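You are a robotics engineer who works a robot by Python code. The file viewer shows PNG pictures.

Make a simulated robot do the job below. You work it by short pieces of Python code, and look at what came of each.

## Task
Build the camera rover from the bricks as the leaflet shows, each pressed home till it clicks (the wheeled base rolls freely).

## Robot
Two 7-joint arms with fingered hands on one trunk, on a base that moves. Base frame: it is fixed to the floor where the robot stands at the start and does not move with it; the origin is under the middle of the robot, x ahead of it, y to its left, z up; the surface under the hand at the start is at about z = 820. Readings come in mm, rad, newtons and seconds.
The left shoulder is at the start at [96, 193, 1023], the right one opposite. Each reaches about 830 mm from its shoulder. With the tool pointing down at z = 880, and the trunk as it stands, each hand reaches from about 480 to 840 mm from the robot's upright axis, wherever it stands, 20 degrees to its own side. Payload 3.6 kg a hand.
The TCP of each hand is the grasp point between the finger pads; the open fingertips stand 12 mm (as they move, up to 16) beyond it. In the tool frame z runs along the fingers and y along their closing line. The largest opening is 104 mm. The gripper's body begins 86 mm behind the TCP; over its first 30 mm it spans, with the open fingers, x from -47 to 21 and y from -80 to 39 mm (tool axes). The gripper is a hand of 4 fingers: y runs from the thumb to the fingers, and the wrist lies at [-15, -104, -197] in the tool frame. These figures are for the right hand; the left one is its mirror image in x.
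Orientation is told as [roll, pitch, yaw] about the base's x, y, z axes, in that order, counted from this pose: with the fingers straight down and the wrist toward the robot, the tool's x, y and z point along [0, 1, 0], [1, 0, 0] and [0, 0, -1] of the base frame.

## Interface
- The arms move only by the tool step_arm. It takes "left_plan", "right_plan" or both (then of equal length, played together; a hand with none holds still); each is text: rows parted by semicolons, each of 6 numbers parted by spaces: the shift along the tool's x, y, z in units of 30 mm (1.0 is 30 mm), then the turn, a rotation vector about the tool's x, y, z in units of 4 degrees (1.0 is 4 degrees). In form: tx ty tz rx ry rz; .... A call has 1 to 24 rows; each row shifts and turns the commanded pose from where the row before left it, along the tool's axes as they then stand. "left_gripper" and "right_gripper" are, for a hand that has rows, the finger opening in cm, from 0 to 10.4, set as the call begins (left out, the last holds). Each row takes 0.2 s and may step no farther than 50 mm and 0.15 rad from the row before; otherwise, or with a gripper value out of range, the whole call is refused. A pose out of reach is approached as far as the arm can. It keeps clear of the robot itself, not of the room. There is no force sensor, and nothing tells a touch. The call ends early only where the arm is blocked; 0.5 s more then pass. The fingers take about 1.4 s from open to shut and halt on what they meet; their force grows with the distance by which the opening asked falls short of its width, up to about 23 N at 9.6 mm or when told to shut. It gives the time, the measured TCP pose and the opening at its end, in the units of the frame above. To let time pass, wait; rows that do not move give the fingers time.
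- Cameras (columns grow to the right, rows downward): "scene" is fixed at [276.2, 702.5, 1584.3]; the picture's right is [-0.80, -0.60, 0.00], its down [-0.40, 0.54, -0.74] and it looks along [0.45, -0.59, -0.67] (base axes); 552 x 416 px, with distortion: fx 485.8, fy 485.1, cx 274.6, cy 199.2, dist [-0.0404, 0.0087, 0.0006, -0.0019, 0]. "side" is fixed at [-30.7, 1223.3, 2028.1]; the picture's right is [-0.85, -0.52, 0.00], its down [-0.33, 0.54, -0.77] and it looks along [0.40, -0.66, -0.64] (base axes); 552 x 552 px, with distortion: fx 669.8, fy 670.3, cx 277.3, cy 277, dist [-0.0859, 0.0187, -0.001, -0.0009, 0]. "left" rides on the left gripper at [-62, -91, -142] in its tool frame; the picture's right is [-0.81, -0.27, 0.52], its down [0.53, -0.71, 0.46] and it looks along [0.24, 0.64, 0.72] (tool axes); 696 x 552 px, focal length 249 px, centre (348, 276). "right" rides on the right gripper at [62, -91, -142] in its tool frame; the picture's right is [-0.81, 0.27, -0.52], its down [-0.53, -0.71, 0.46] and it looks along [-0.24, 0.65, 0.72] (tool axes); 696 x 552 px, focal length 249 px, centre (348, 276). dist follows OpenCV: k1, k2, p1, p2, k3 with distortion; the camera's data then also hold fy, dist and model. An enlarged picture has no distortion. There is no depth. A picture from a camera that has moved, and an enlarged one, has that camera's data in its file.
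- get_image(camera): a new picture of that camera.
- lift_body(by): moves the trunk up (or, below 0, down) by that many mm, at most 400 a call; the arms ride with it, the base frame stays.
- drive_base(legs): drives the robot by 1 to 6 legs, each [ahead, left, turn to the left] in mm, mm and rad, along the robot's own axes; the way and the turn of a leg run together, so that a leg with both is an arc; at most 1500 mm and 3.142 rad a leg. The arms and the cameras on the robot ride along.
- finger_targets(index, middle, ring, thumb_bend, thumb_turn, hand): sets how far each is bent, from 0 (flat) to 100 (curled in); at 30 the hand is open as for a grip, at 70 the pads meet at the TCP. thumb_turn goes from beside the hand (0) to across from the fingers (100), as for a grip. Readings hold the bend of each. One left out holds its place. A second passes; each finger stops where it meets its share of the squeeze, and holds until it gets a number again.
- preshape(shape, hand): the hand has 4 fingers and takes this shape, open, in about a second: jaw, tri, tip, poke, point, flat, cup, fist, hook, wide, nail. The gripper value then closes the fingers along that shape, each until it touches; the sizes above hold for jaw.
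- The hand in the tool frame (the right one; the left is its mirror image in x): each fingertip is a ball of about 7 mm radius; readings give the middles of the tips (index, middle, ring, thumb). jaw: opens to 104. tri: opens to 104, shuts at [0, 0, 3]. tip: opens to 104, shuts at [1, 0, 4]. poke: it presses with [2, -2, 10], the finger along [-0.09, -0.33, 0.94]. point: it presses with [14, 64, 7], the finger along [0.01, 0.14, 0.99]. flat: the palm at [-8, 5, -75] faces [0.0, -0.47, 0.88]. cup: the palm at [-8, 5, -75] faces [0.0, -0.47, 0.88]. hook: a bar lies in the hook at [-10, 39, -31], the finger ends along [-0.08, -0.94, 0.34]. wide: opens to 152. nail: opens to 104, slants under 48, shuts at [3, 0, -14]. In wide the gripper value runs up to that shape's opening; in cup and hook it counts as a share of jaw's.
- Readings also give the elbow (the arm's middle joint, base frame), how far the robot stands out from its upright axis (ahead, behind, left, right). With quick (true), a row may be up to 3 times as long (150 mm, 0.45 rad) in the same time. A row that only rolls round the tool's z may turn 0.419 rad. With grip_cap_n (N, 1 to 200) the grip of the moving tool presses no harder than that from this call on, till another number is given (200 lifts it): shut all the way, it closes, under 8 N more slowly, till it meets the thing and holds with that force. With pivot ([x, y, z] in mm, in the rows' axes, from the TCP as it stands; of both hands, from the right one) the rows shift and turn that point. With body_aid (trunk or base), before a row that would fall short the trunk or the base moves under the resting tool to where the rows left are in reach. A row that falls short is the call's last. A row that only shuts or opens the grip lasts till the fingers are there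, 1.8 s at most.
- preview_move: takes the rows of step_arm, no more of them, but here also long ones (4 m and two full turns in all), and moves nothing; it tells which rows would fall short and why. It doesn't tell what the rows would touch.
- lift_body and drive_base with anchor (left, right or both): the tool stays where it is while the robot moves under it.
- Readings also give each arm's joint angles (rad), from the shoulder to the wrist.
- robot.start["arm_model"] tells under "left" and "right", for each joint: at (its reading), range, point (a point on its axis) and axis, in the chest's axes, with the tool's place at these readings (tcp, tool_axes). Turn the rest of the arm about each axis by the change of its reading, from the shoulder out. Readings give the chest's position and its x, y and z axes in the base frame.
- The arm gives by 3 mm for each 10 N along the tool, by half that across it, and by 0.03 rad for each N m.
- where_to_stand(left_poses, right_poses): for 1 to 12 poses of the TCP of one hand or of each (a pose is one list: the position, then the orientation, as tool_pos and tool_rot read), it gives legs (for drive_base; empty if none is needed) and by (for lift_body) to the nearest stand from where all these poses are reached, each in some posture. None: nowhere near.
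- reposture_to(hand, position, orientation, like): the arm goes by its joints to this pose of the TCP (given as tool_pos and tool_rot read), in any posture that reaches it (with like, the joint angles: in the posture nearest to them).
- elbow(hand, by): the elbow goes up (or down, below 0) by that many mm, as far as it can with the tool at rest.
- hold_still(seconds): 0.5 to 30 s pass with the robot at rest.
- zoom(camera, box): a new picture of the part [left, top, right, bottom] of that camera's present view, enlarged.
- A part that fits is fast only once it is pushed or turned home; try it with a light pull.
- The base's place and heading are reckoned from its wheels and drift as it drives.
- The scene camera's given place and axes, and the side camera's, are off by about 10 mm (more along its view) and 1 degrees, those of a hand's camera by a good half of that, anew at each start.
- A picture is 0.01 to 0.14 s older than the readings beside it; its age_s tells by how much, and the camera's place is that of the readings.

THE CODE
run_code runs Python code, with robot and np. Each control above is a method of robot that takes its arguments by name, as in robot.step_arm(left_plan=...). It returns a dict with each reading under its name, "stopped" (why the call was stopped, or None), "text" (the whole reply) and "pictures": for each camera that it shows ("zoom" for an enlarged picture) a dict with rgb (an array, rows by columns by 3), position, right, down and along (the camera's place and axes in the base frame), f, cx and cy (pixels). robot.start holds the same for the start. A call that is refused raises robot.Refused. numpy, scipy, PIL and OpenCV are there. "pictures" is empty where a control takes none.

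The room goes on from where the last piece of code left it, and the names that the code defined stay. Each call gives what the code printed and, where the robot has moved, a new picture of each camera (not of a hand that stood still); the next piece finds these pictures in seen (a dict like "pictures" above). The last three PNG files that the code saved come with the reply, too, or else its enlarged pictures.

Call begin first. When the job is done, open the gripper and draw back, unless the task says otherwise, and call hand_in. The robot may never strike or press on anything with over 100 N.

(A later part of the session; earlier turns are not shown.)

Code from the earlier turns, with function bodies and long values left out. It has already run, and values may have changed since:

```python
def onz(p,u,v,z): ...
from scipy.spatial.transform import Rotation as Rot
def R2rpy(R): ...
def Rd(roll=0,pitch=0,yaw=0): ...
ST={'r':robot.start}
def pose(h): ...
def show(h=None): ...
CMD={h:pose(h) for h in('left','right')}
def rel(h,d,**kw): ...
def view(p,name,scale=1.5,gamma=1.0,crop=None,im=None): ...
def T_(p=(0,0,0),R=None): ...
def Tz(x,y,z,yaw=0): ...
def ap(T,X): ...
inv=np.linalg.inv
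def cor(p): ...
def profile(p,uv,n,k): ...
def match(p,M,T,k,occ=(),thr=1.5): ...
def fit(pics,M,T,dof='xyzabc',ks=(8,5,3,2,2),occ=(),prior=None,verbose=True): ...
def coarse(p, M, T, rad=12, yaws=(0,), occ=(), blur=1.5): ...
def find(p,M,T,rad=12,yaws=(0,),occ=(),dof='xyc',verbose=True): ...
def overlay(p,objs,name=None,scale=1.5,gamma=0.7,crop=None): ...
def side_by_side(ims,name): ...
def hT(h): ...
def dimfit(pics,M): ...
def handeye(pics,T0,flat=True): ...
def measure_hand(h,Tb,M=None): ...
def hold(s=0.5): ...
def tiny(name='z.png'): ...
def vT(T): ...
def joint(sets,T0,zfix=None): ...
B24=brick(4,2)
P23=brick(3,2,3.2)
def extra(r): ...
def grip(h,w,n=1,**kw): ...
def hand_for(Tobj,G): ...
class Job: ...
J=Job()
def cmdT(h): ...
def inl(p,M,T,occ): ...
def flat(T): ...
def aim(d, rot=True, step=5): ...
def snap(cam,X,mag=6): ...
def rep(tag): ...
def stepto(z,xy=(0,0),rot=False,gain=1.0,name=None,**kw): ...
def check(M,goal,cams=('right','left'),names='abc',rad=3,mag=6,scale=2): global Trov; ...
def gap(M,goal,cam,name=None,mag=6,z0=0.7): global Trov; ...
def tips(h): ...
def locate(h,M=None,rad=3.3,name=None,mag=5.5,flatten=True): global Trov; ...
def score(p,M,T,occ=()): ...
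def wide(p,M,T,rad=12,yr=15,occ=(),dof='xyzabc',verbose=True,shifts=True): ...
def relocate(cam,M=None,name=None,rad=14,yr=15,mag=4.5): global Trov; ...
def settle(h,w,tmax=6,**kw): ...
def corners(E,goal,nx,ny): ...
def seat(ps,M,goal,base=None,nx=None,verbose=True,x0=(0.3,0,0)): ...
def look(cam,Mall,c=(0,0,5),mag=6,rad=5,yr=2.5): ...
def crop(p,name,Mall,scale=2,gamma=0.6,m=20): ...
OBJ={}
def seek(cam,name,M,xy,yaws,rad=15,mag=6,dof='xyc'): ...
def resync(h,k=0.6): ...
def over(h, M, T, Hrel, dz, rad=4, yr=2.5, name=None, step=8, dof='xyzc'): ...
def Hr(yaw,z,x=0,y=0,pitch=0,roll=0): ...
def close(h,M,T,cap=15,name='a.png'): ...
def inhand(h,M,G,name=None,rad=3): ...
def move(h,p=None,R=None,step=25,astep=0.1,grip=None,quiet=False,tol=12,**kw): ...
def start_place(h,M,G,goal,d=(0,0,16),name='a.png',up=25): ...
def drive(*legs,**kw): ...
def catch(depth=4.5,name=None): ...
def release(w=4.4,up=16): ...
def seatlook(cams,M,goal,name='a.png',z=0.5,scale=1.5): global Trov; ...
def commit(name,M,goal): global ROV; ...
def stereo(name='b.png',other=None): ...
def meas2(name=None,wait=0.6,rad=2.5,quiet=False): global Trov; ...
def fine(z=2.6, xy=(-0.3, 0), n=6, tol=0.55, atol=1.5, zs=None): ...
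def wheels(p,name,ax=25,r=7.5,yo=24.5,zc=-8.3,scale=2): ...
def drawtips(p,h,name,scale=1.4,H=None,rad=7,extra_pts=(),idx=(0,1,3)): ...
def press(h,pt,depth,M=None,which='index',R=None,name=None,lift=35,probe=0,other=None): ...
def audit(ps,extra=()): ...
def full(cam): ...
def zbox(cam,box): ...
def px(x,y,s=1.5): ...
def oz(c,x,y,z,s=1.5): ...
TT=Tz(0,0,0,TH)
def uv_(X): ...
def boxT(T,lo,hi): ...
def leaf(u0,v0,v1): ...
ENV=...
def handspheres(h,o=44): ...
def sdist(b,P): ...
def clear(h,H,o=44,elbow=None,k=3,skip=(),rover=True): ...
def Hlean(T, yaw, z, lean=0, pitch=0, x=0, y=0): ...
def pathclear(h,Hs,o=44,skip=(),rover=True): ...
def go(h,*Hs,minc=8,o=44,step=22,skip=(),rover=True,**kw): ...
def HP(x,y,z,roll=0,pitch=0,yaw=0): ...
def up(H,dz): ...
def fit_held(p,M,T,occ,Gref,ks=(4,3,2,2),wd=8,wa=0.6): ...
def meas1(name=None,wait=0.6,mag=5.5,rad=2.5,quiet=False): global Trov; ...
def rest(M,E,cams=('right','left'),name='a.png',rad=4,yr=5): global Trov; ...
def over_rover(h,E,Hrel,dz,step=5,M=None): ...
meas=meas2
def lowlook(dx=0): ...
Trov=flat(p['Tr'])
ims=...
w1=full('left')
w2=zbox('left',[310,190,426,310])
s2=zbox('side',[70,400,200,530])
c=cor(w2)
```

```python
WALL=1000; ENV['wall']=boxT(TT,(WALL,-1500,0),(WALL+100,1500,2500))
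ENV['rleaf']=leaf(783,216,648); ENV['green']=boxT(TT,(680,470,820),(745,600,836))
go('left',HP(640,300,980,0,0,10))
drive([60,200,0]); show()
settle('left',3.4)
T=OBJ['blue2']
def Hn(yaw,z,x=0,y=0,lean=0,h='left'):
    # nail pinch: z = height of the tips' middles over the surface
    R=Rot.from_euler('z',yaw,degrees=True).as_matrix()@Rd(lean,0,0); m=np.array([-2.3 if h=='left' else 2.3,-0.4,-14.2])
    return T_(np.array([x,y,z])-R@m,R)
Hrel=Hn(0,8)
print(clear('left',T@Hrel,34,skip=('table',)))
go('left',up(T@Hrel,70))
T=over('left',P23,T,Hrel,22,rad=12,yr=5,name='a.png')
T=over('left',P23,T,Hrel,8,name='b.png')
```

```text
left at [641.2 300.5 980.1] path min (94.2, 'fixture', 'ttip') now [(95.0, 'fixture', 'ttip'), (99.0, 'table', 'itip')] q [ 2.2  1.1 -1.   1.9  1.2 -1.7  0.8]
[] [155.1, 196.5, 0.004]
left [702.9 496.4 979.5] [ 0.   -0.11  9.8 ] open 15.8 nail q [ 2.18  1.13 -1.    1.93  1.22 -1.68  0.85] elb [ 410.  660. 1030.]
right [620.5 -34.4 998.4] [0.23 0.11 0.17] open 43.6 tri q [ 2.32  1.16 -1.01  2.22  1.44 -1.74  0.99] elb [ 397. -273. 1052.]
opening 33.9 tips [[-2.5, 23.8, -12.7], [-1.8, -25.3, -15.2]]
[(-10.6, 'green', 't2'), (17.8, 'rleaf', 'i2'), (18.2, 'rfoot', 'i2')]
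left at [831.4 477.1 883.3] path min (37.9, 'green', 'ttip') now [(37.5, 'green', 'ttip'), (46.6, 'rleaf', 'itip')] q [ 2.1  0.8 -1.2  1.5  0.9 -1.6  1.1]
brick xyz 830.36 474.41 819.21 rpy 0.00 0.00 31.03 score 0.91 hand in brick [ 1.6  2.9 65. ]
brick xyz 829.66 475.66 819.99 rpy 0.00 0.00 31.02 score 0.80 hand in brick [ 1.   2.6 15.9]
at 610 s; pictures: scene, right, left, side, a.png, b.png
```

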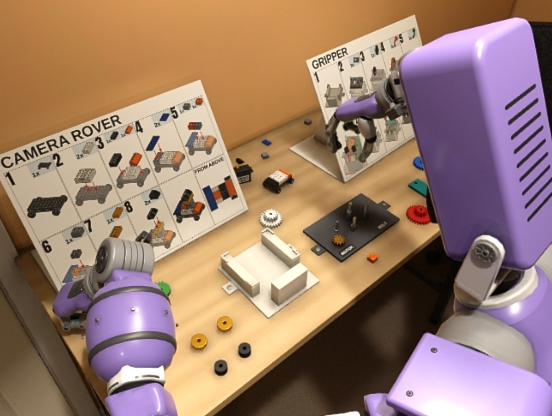

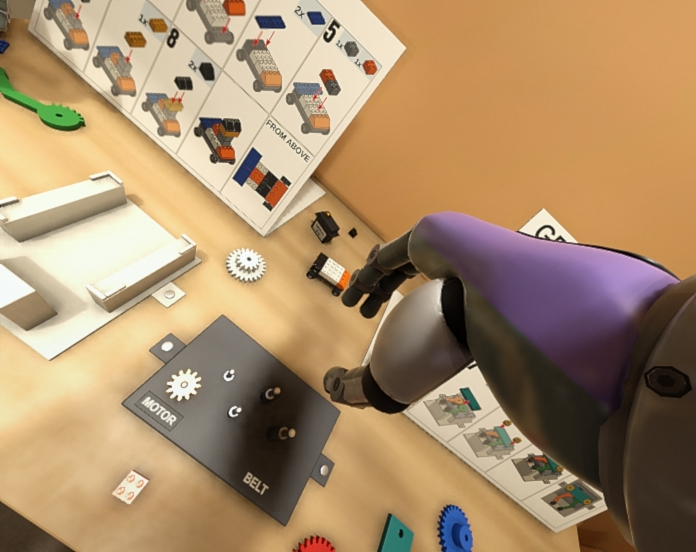

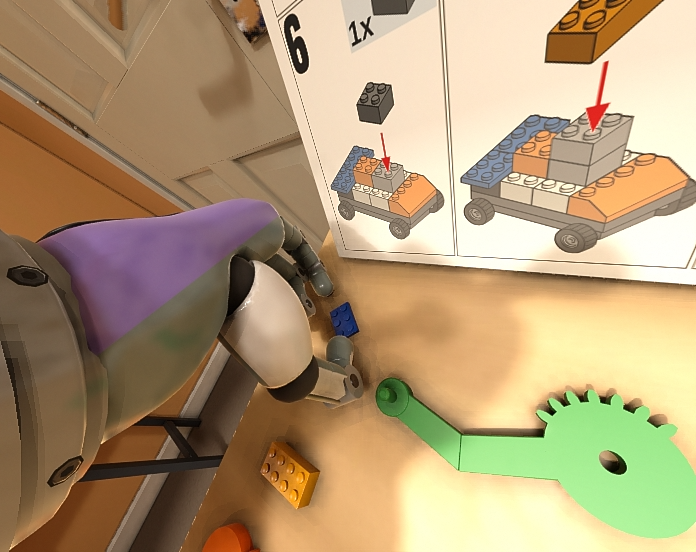

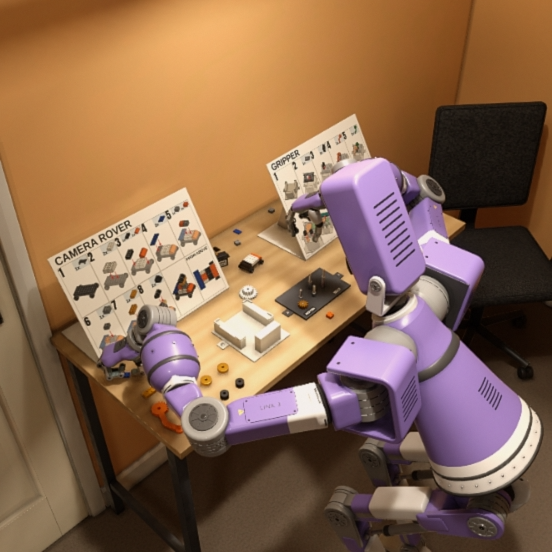

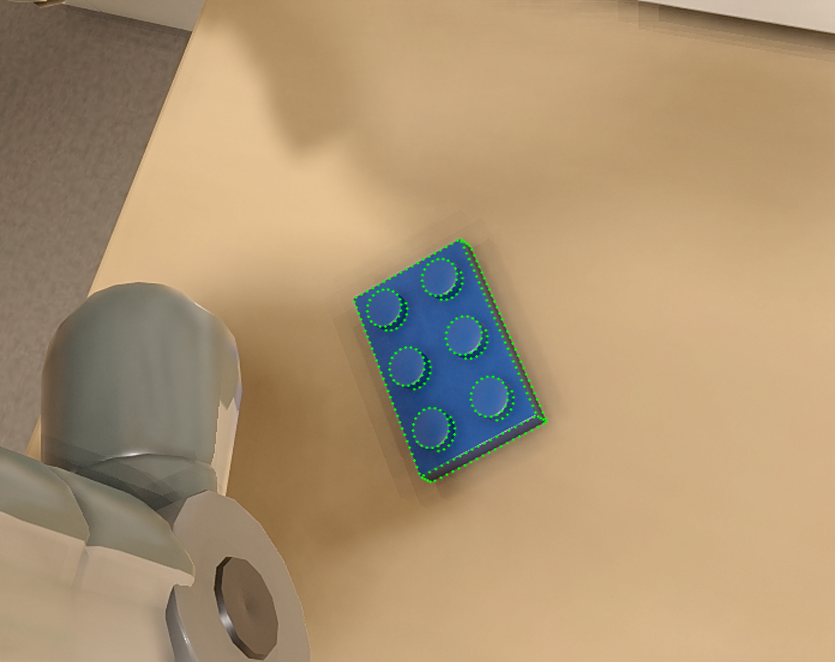

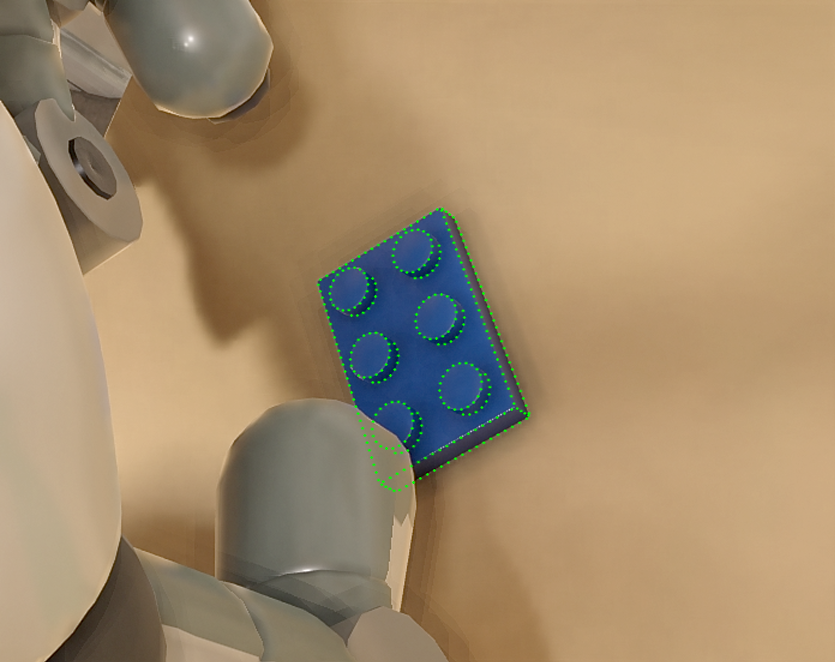

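```python
print('pin',onz(cor(full('left')),392,397,826).round())
for dz in(2.0,0,-1.5):
    T=over('left',P23,T,Hrel,dz,step=2,rad=2,yr=0); print('   cmd z',CMD['left'][0][2].round(1),ST['r']['left_fingertips'][0],ST['r']['left_fingertips'][3])
hold(0.6); p=snap('left',T[:3,3],6); T1=find(p,P23,T,2,dof='xyzc'); print(ap(inv(T1),p['hand'][:3,3]),Hrel[:3,3],pose('left')[0]-CMD['left'][0])
overlay(p,[(P23,T1)],'a.png',1.3,0.6)
```

```text
pin [791. 430. 826.]
brick xyz 831.55 473.50 818.71 rpy 0.00 0.00 31.01 score 0.73 hand in brick [0.4 1.8 2. ]
   cmd z 814.1 [-2.8, 24.3, -14.4] [-1.8, -25.3, -15.2]
brick xyz 831.52 472.67 819.38 rpy 0.00 0.00 30.95 score 0.82 hand in brick [ 0.3  3.5 -4.9]
   cmd z 812.8 [-2.8, 24.3, -14.4] [-1.8, -25.3, -15.2]
brick xyz 831.13 473.98 820.09 rpy 0.00 0.00 30.98 score 0.79 hand in brick [ 0.6  2.3 -5.5]
   cmd z 810.6 [-2.8, 24.3, -14.4] [-1.8, -25.3, -15.2]
score 0.59 xyz 830.99 474.11 820.27 rpy 0.00 0.00 31.00 ['338/383 med 0.36']
[ 0.75079683  2.15198744 -5.94204281] [ 0.4  2.3 -6.2] [-0.65956935  1.1550415   1.53312026]
at 614 s; pictures: scene, left, side, a.png
```

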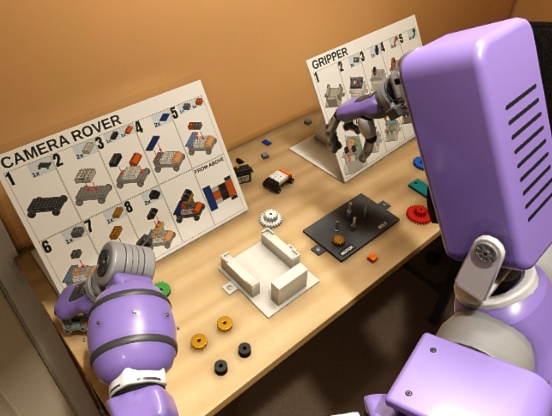

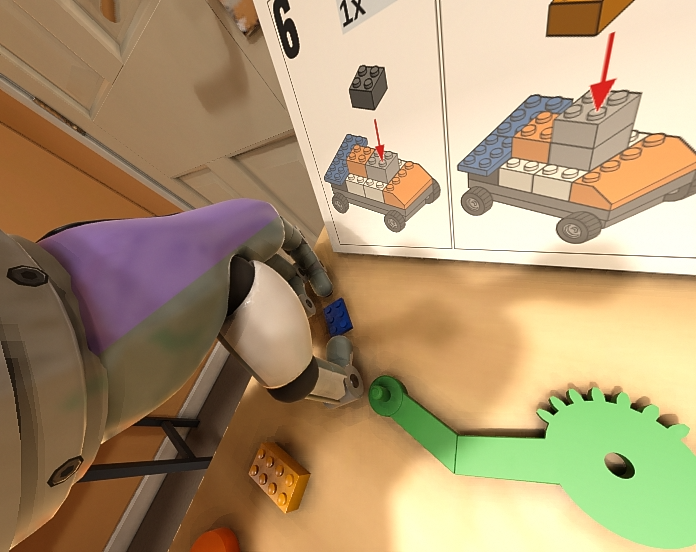

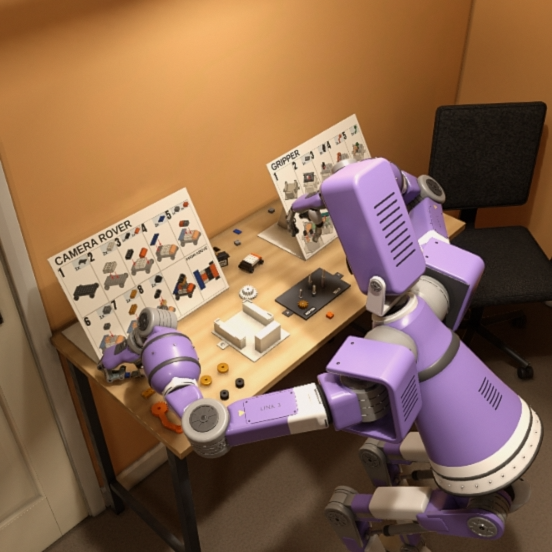

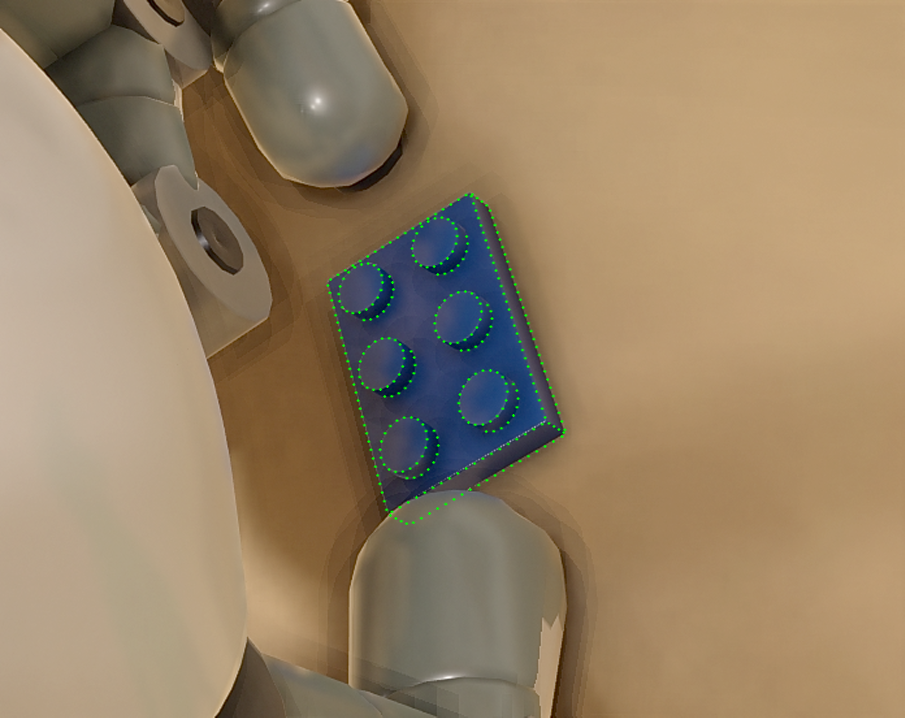

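```python
rel('left',[0,0,1.05],quiet=True)
G=close('left',P23,T,cap=5,name='a.png')
rel('left',[0,0,16],step=8); G=inhand('left',P23,G,'b.png'); print(tips('left'))
```

```text
opening 18.7 tips [[-3.4, 16.9, -13.3], [-3.6, -18.0, -15.2]]
in hand xyz -2.17 -0.14 -5.41 rpy -179.11 0.22 89.67 score 0.62
left at [830.4 475.5 827.8] err [-0.2 -0.1  0.2] [-0.1  0.  -0.1] open 18.4
in hand xyz -1.75 -0.06 -4.44 rpy -175.17 1.80 90.93 score 0.67 open 18.4
(array([ -3.4,  16.9, -13.3]), array([ -2.2, -18.1, -13.5]))
at 618 s; pictures: scene, left, side, a.png, b.png
```

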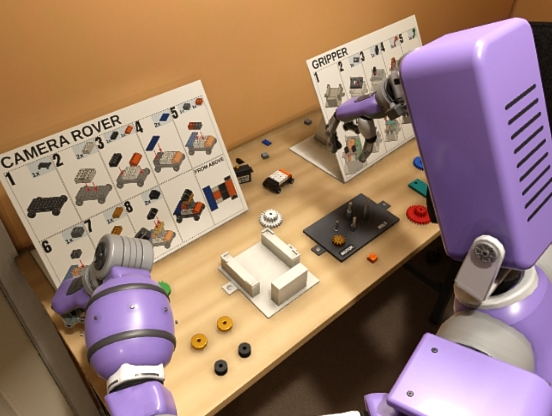

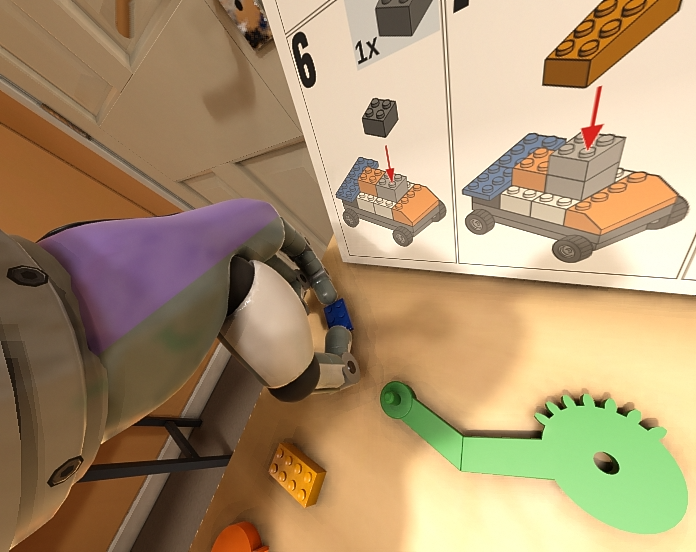

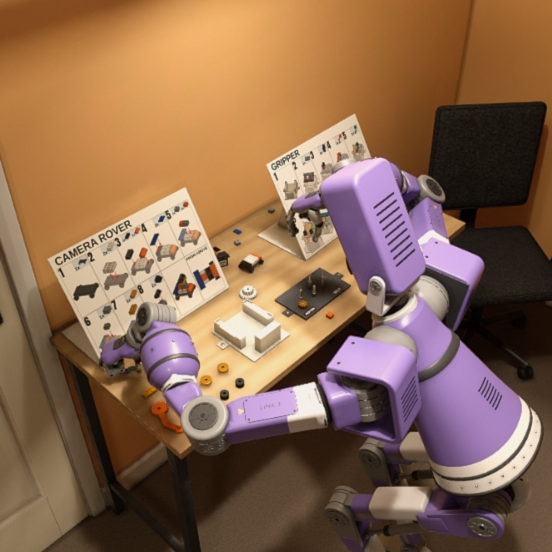

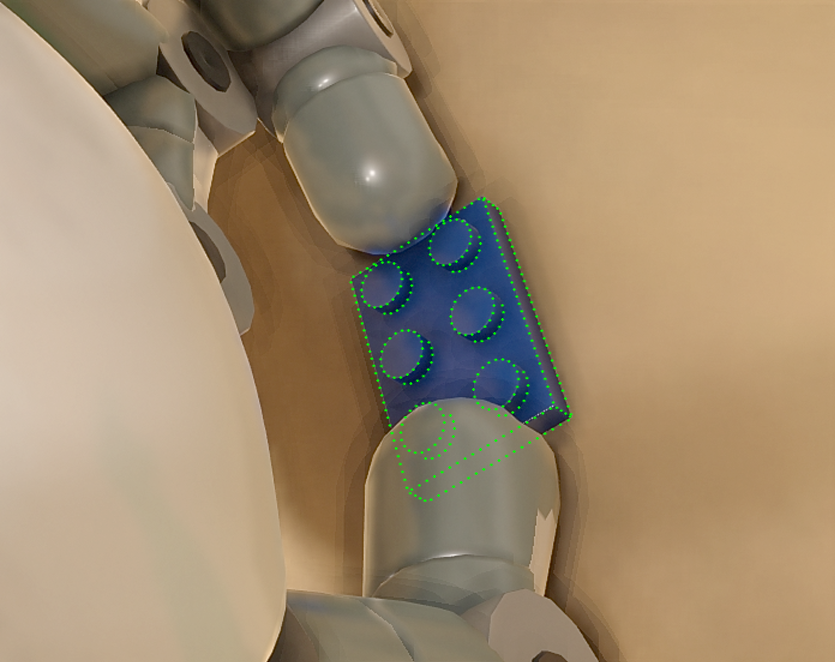

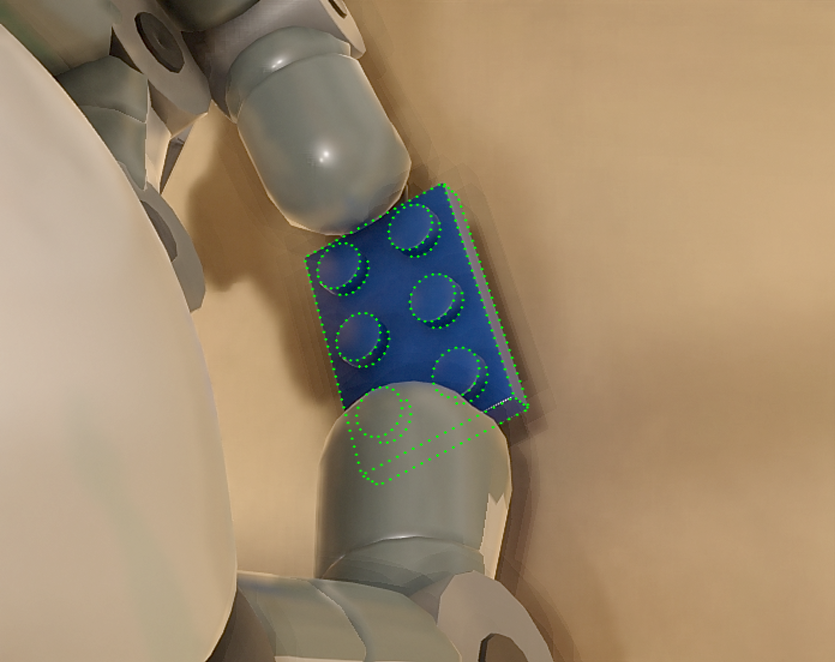

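```python
rel('left',[0,0,50],step=8,quiet=True); G=inhand('left',P23,G)
go('left',HP(740,420,930,0,0,10),step=15); G=inhand('left',P23,G)
go('right',HP(600,-30,1010))
drive([-10,-170,0]); show(); G=inhand('left',P23,G,'a.png')
```

```text
in hand xyz -1.69 -0.08 -4.33 rpy -173.62 1.80 90.89 score 0.64 open 18.3
left at [738.9 420.9 929.3] path min (35.4, 'green', 'ttip') now [(83.5, 'green', 'itip'), (99.0, 'table', 'itip')] q [ 2.1  0.9 -1.1  1.9  1.1 -1.6  1. ]
in hand xyz -2.33 0.04 -4.27 rpy -170.60 1.67 87.83 score 0.65 open 18.3
right at [ 600.1  -31.4 1011. ] path min (99.0, 'table', 'itip') now [(99.0, 'table', 'itip'), (121.0, 'pegs', 'ttip')] q [ 2.3  1.2 -1.   2.3  1.5 -1.8  1. ]
[] [144.7, 24.4, -0.005]
left [729.1 252.2 929.5] [-0.06 -0.11 10.2 ] open 16.7 nail q [ 2.11  0.92 -1.1   1.91  1.05 -1.65  1.02] elb [ 455.  454. 1019.]
right [ 591.5 -198.4 1010.1] [0.23 0.11 0.17] open 43.6 tri q [ 2.35  1.17 -0.99  2.26  1.49 -1.77  1.03] elb [ 384. -440. 1060.]
in hand xyz -2.11 0.07 -3.65 rpy -170.27 -1.63 90.12 score 0.66 open 16.7
at 627 s; pictures: scene, right, left, side, a.png
```

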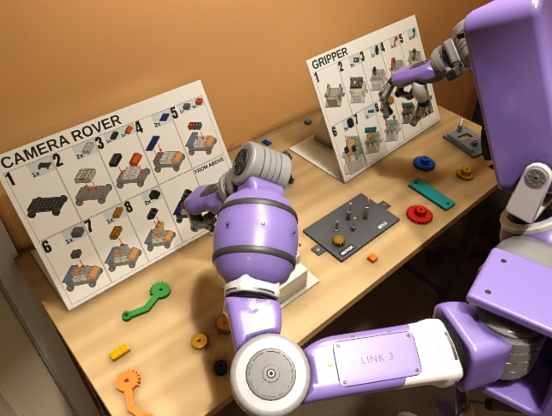

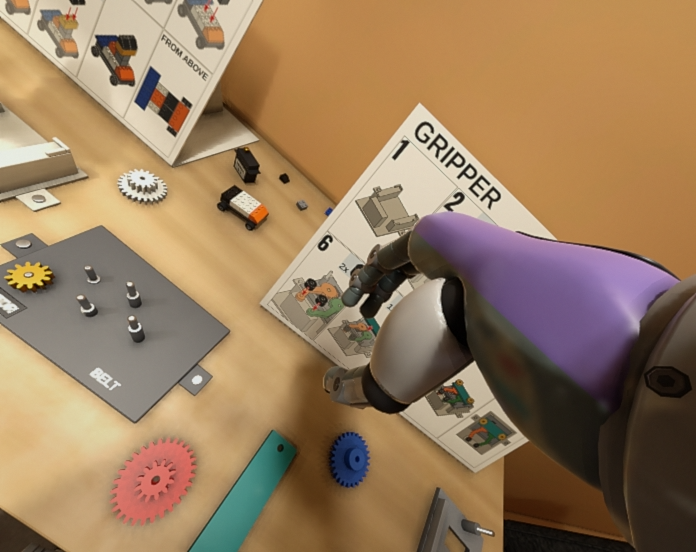

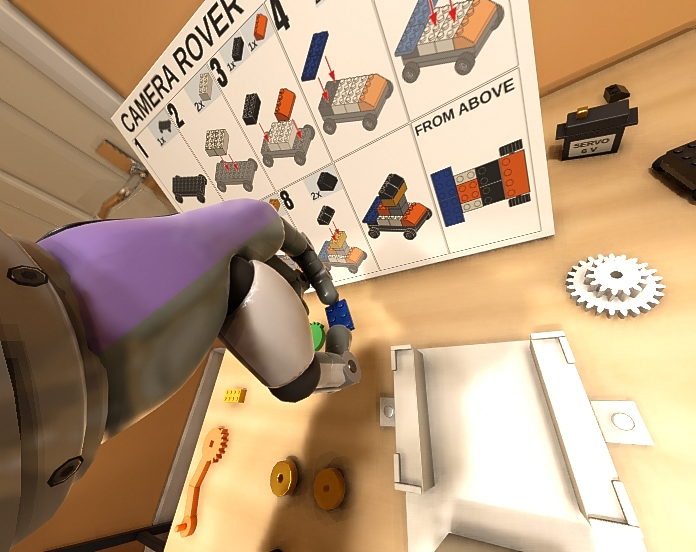

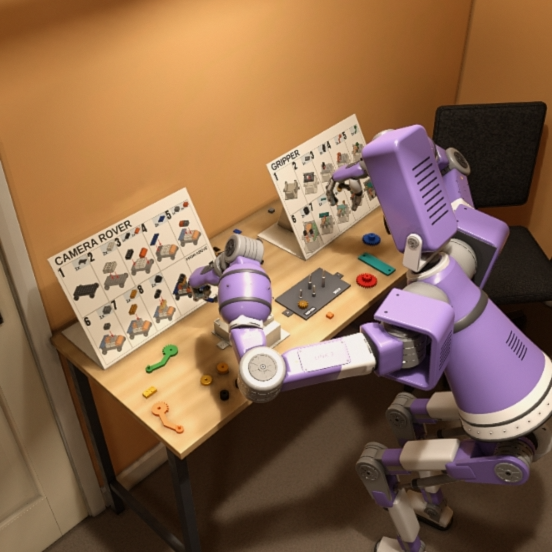

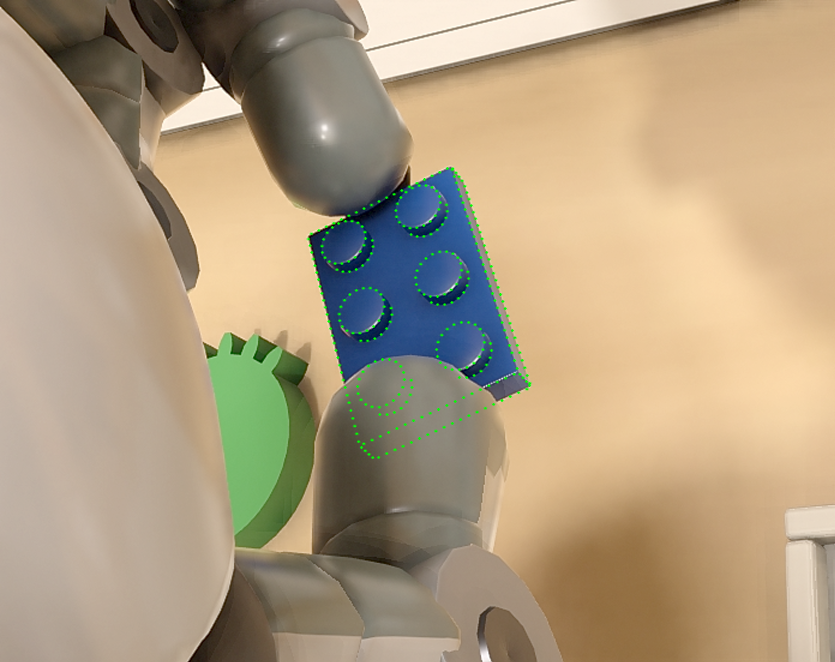

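```python
goal=Tz(-24,-12,9.6,90); J.h,J.M,J.G,J.goal='left',P23,G,goal
H=flat(Trov)@T_((0,0,22))@goal@inv(G); print(H[:3,3],np.degrees(R2rpy(H[:3,:3])))
go('left',HP(750,120,900,0,0,0),H,step=18,o=24,minc=5)
go('right',HP(620,-130,940,0,-25,25))
hold(0.3)
relocate('left',rad=10,yr=5)
meas=meas2; meas('a.png',wait=0)
```

```text
[787.35670859  -8.88620418 864.22419155] [-9.73257785 -1.58272101 -3.59832304]
left at [786.6  -7.9 865.6] path min (6.6, 'rover', 'itip') now [(8.1, 'rover', 'itip'), (33.2, 'servo', 'i2')] q [ 2.   0.3 -1.2  1.5  0.8 -1.4  1.1]
NOTE ['right hand out of reach, approached as far as the arm can: row 6 (row 6: joint 4 at its end (1 is at the shoulder); short by 8.0 mm and 0.052 rad)']
right at [ 616.2 -144.5  954.3] err [ -3.8 -14.5  14.3] [-1.3  5.4 -5.5] open 43.6
Traceback (most recent call last):
  File "code91", line 5, in <module>
    go('right',HP(620,-130,940,0,-25,25))
    ~~^^^^^^^^^^^^^^^^^^^^^^^^^^^^^^^^^^^
  File "code67", line 16, in go
    move(h,H[:3,3],H[:3,:3],step=step,quiet=True,**kw); resync(h,0.5)
    ~~~~^^^^^^^^^^^^^^^^^^^^^^^^^^^^^^^^^^^^^^^^^^^^^^
  File "code47", line 17, in move
    if short or bad: raise RuntimeError('move fell short')
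                     ^^^^^^^^^^^^^^^^^^^^^^^^^^^^^^^^^^^^^
RuntimeError: move fell short
at 632 s; pictures: scene, right, left, side
```

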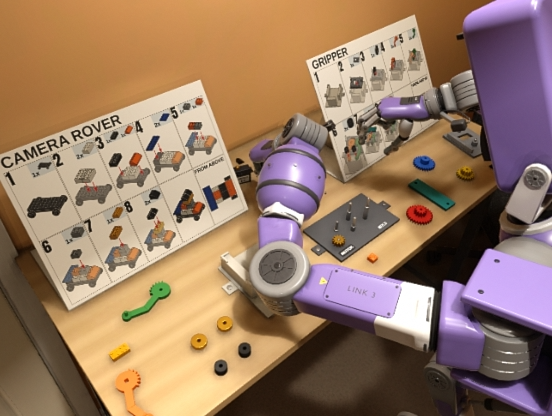

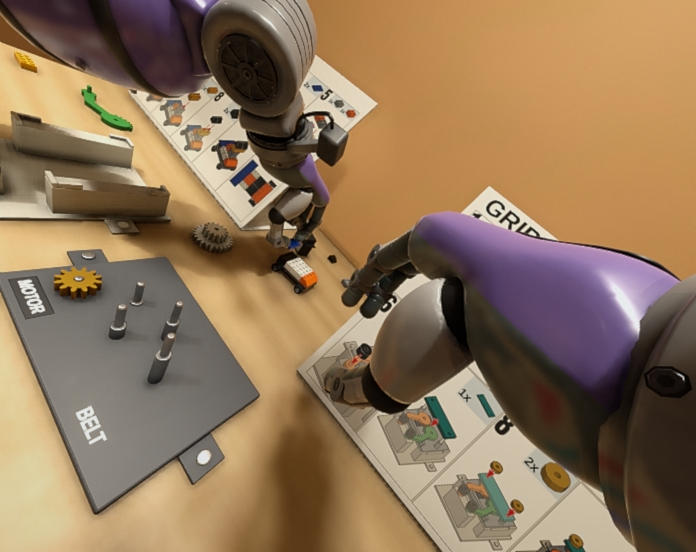

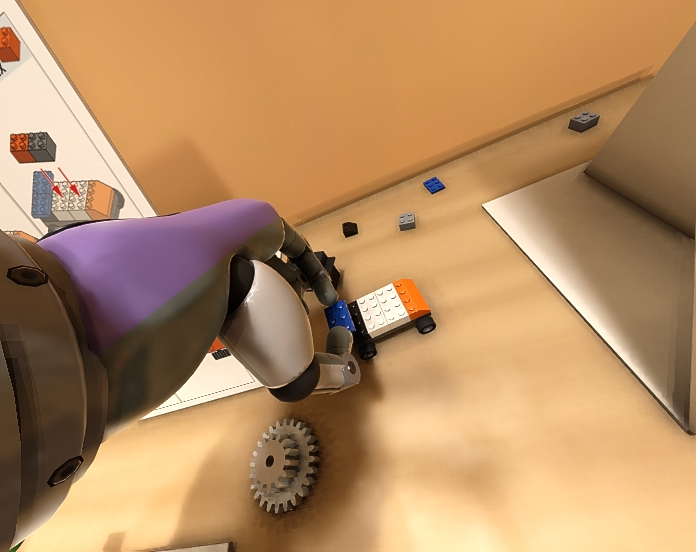

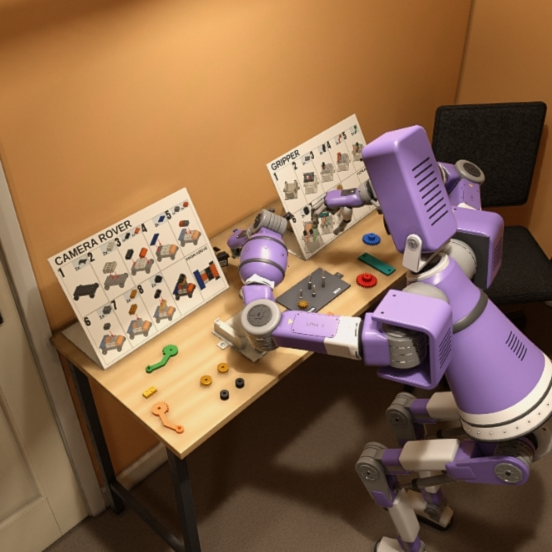

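```python
relocate('left',rad=10,yr=5); J.G=inhand('left',P23,J.G)
meas=meas2; meas('a.png',wait=0)
```

```text
wide: xyz 795.68 -36.32 835.47 rpy 0.01 0.41 -93.78 score 0.73
in hand xyz -1.74 -0.98 -3.95 rpy -168.39 1.85 89.71 score 0.69 open 16.6
err [-3.29 -0.23 25.03] ang [3.4 1.5 1.2] | cmdz 864.9 inhand [-1.8 -1.1 -4.2] rover [795.6 -36.2 835.5] -93.8 sc 0.69 0.75 0.59 0.82
at 633 s; pictures: scene, side, a.png
```

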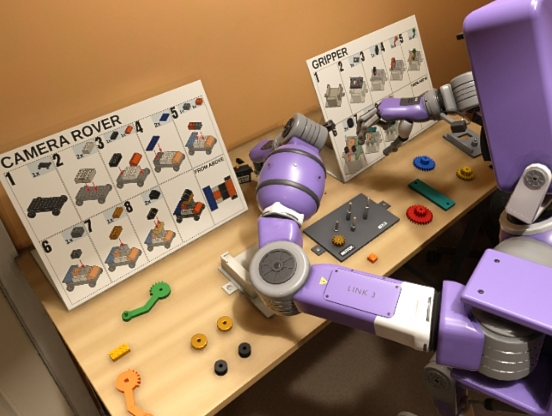

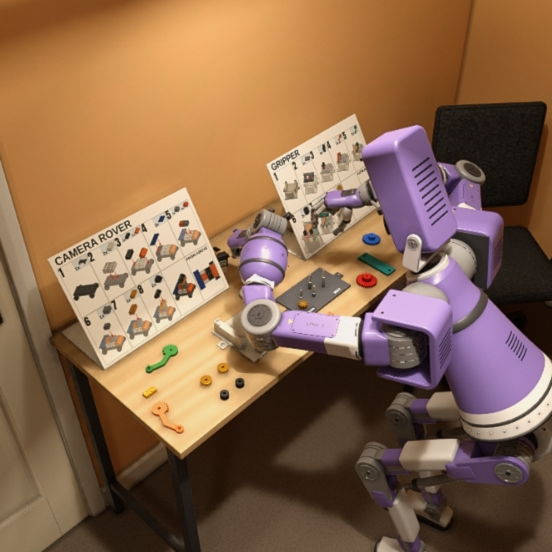

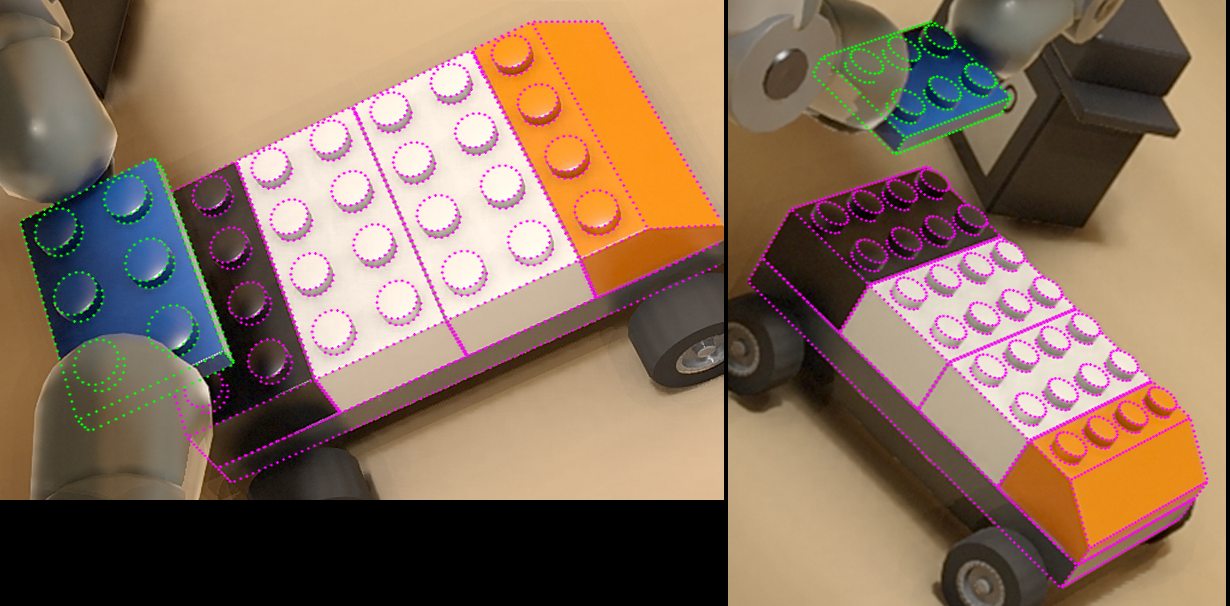

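```python
stepto(10,(0,0),rot=True); stepto(4.5,(0,0),rot=True)
ok=fine(3.0,(0,0),tol=0.45,atol=2); print(ok)
meas('a.png',wait=0)
```

```text
err [1.42 0.17 9.35] ang [ 0.2  0.2 -0.1] | cmdz 849.8 inhand [-1.8 -1.  -4. ] rover [796.6 -37.3 836.2] -94.0 sc 0.68 0.70 0.62 0.79
err [-0.29 -0.19  4.82] ang [-0.3 -0.3 -0.3] | cmdz 844.9 inhand [-1.8 -1.1 -4.3] rover [797.4 -37.9 836. ] -94.0 sc 0.67 0.75 0.62 0.79
err [-0.49  0.03  2.98] ang [-1.7 -0.1 -1.1] | cmdz 843.1 inhand [-1.6 -0.9 -4.4] rover [797.2 -37.8 835.4] -93.9 sc 0.69 0.73 0.64 0.80
err [0.06 0.42 4.14] ang [-0.3 -0.2 -0.2] | cmdz 844.5 inhand [-1.6 -0.9 -4.4] rover [795.7 -37.6 837.4] -93.9 sc 0.70 0.73 0.64 0.80
err [0.05 0.5  3.09] ang [ 0.1  0.1 -0.2] | cmdz 843.3 inhand [-1.6 -0.9 -4.4] rover [795.7 -37.6 836.1] -93.9 sc 0.70 0.73 0.63 0.79
err [ 0.66 -0.23  4.12] ang [ 0.1  0.2 -0.1] | cmdz 844.5 inhand [-1.6 -0.8 -4.3] rover [796.  -37.4 836.1] -94.0 sc 0.70 0.70 0.65 0.81
err [-0.12 -0.85  3.03] ang [ 0.1  0.2 -0.1] | cmdz 843.4 inhand [-1.6 -0.8 -4.3] rover [796.3 -37.3 836.2] -94.0 sc 0.68 0.73 0.64 0.80
err [0.05 0.52 4.12] ang [ 0.1  0.1 -0.1] | cmdz 844.7 inhand [-1.6 -0.9 -4.4] rover [796.5 -36.1 835.6] -93.9 sc 0.70 0.73 0.64 0.80
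False
err [0.05 0.5  4.14] ang [ 0.   0.1 -0.1] | cmdz 844.7 inhand [-1.6 -0.9 -4.4] rover [796.5 -36.1 835.6] -93.9 sc 0.68 0.73 0.63 0.80
at 642 s; pictures: scene, left, side, a.png
```

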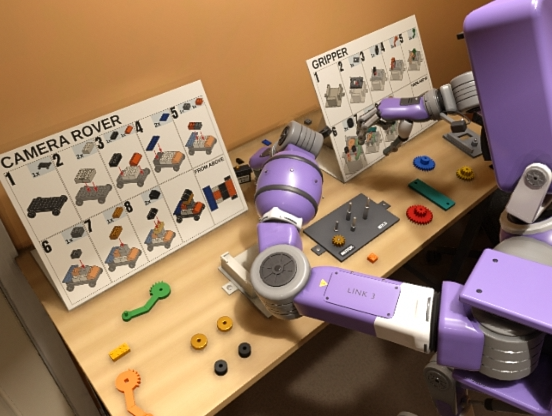

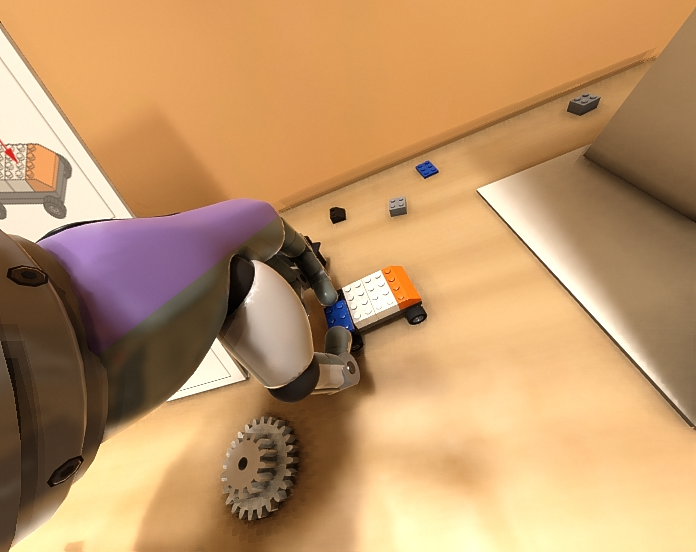

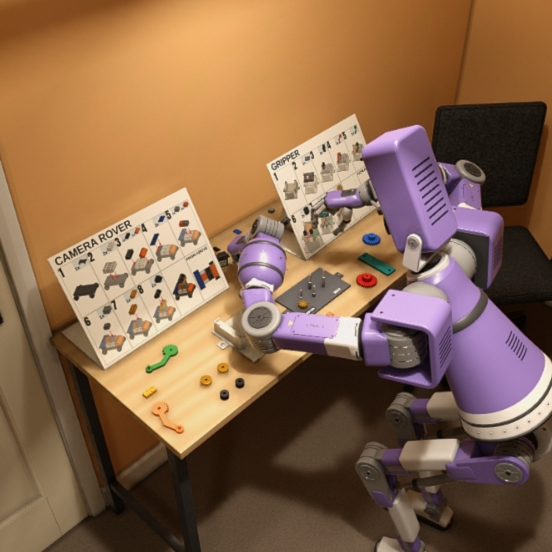

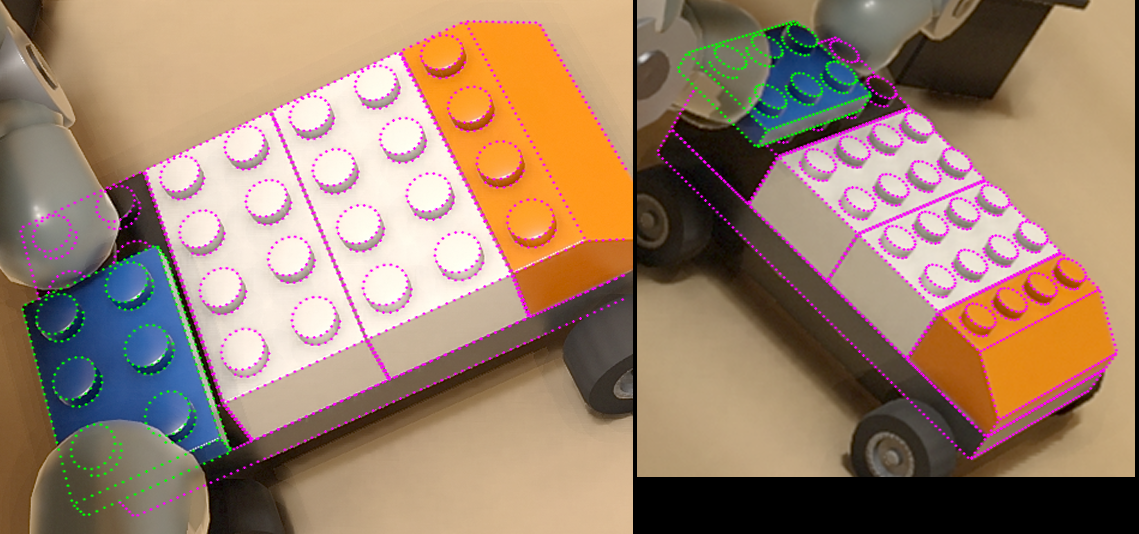

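```python
stepto(3.0,gain=0.4); stepto(1.7,gain=0.6)
if np.hypot(*J.e[:2])<0.7:
    stepto(0.3,gain=0.5,name='a.png')
```

```text
err [-0.01  0.54  3.04] ang [ 0.1  0.1 -0.1] | cmdz 843.5 inhand [-1.6 -0.9 -4.4] rover [796.3 -37.8 835.2] -93.9 sc 0.69 0.75 0.64 0.80
err [-0.05  0.56  2.02] ang [ 0.1  0.2 -0.1] | cmdz 842.2 inhand [-1.6 -0.8 -4.4] rover [796.  -36.8 835.4] -93.9 sc 0.71 0.74 0.63 0.78
err [-0.1   0.12  1.04] ang [ 3.4 -1.8  0. ] | cmdz 840.5 inhand [-2.  -1.4 -4.5] rover [796.3 -37.4 835.2] -92.9 sc 0.67 0.73 0.65 0.80
at 646 s; pictures: scene, left, side, a.png
```

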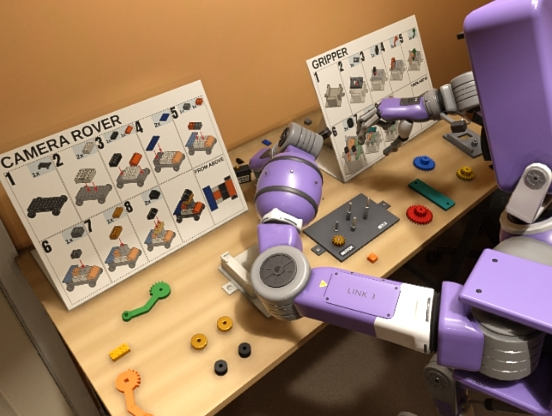

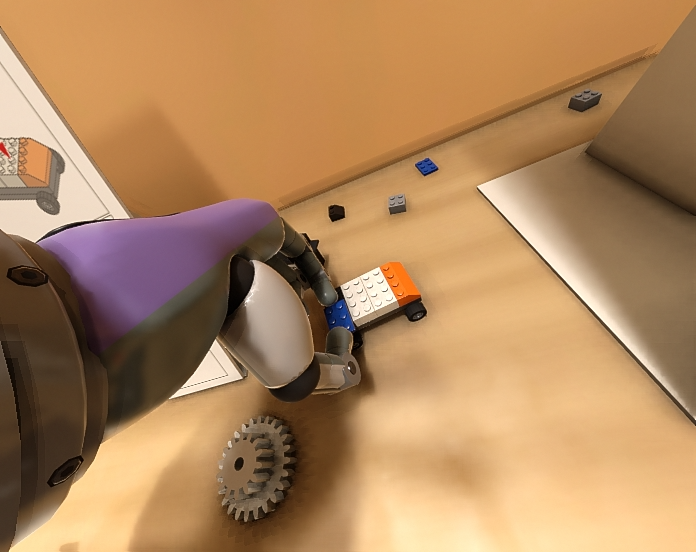

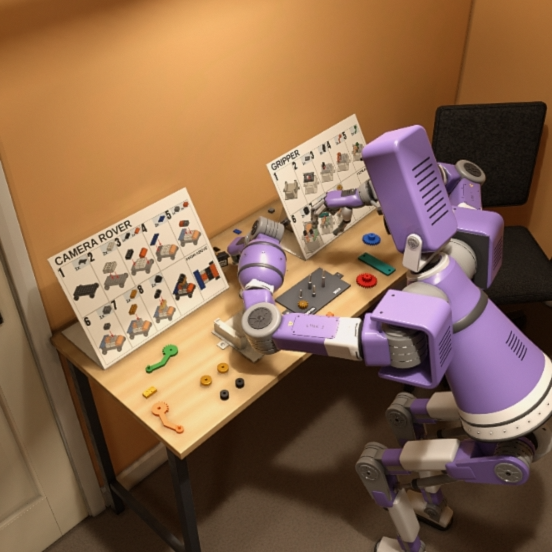

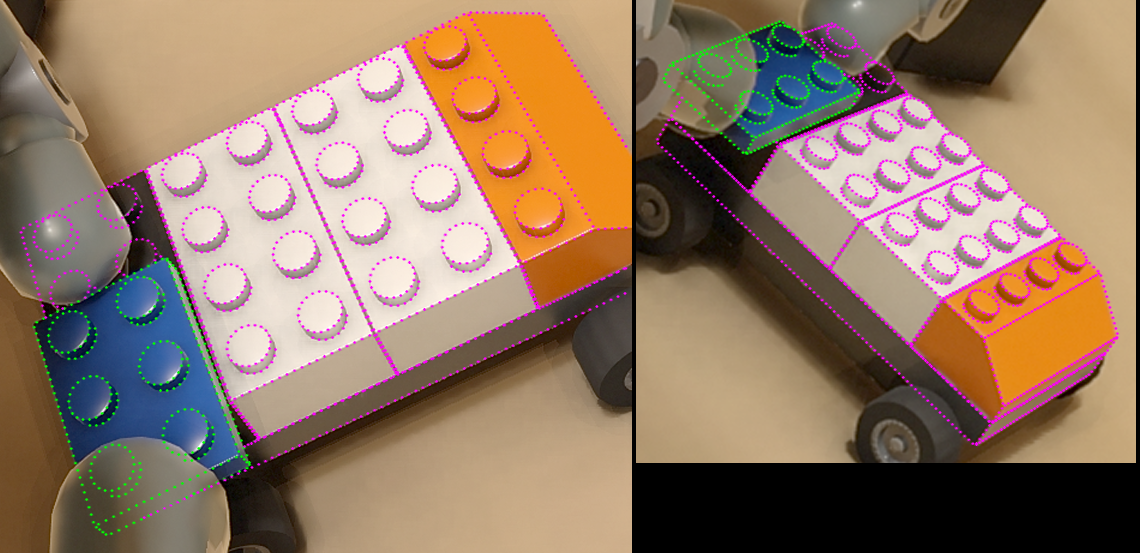

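```python
settle('left',2.9)
rel('left',[0,0,6],step=2,quiet=True); rel('left',[0,0,24],step=8,quiet=True); hold(0.6)
E=rest(P23,J.rel,cams=('left','right'))
```

```text
opening 29.3 tips [[-2.3, 21.4, -14.0], [-3.1, -22.1, -15.6]]
rests at xyz -24.09 -11.90 10.76 rpy -1.84 -2.77 90.08 [np.float64(0.65), np.float64(0.83)]
at 651 s; pictures: scene, left, side, a.png
```

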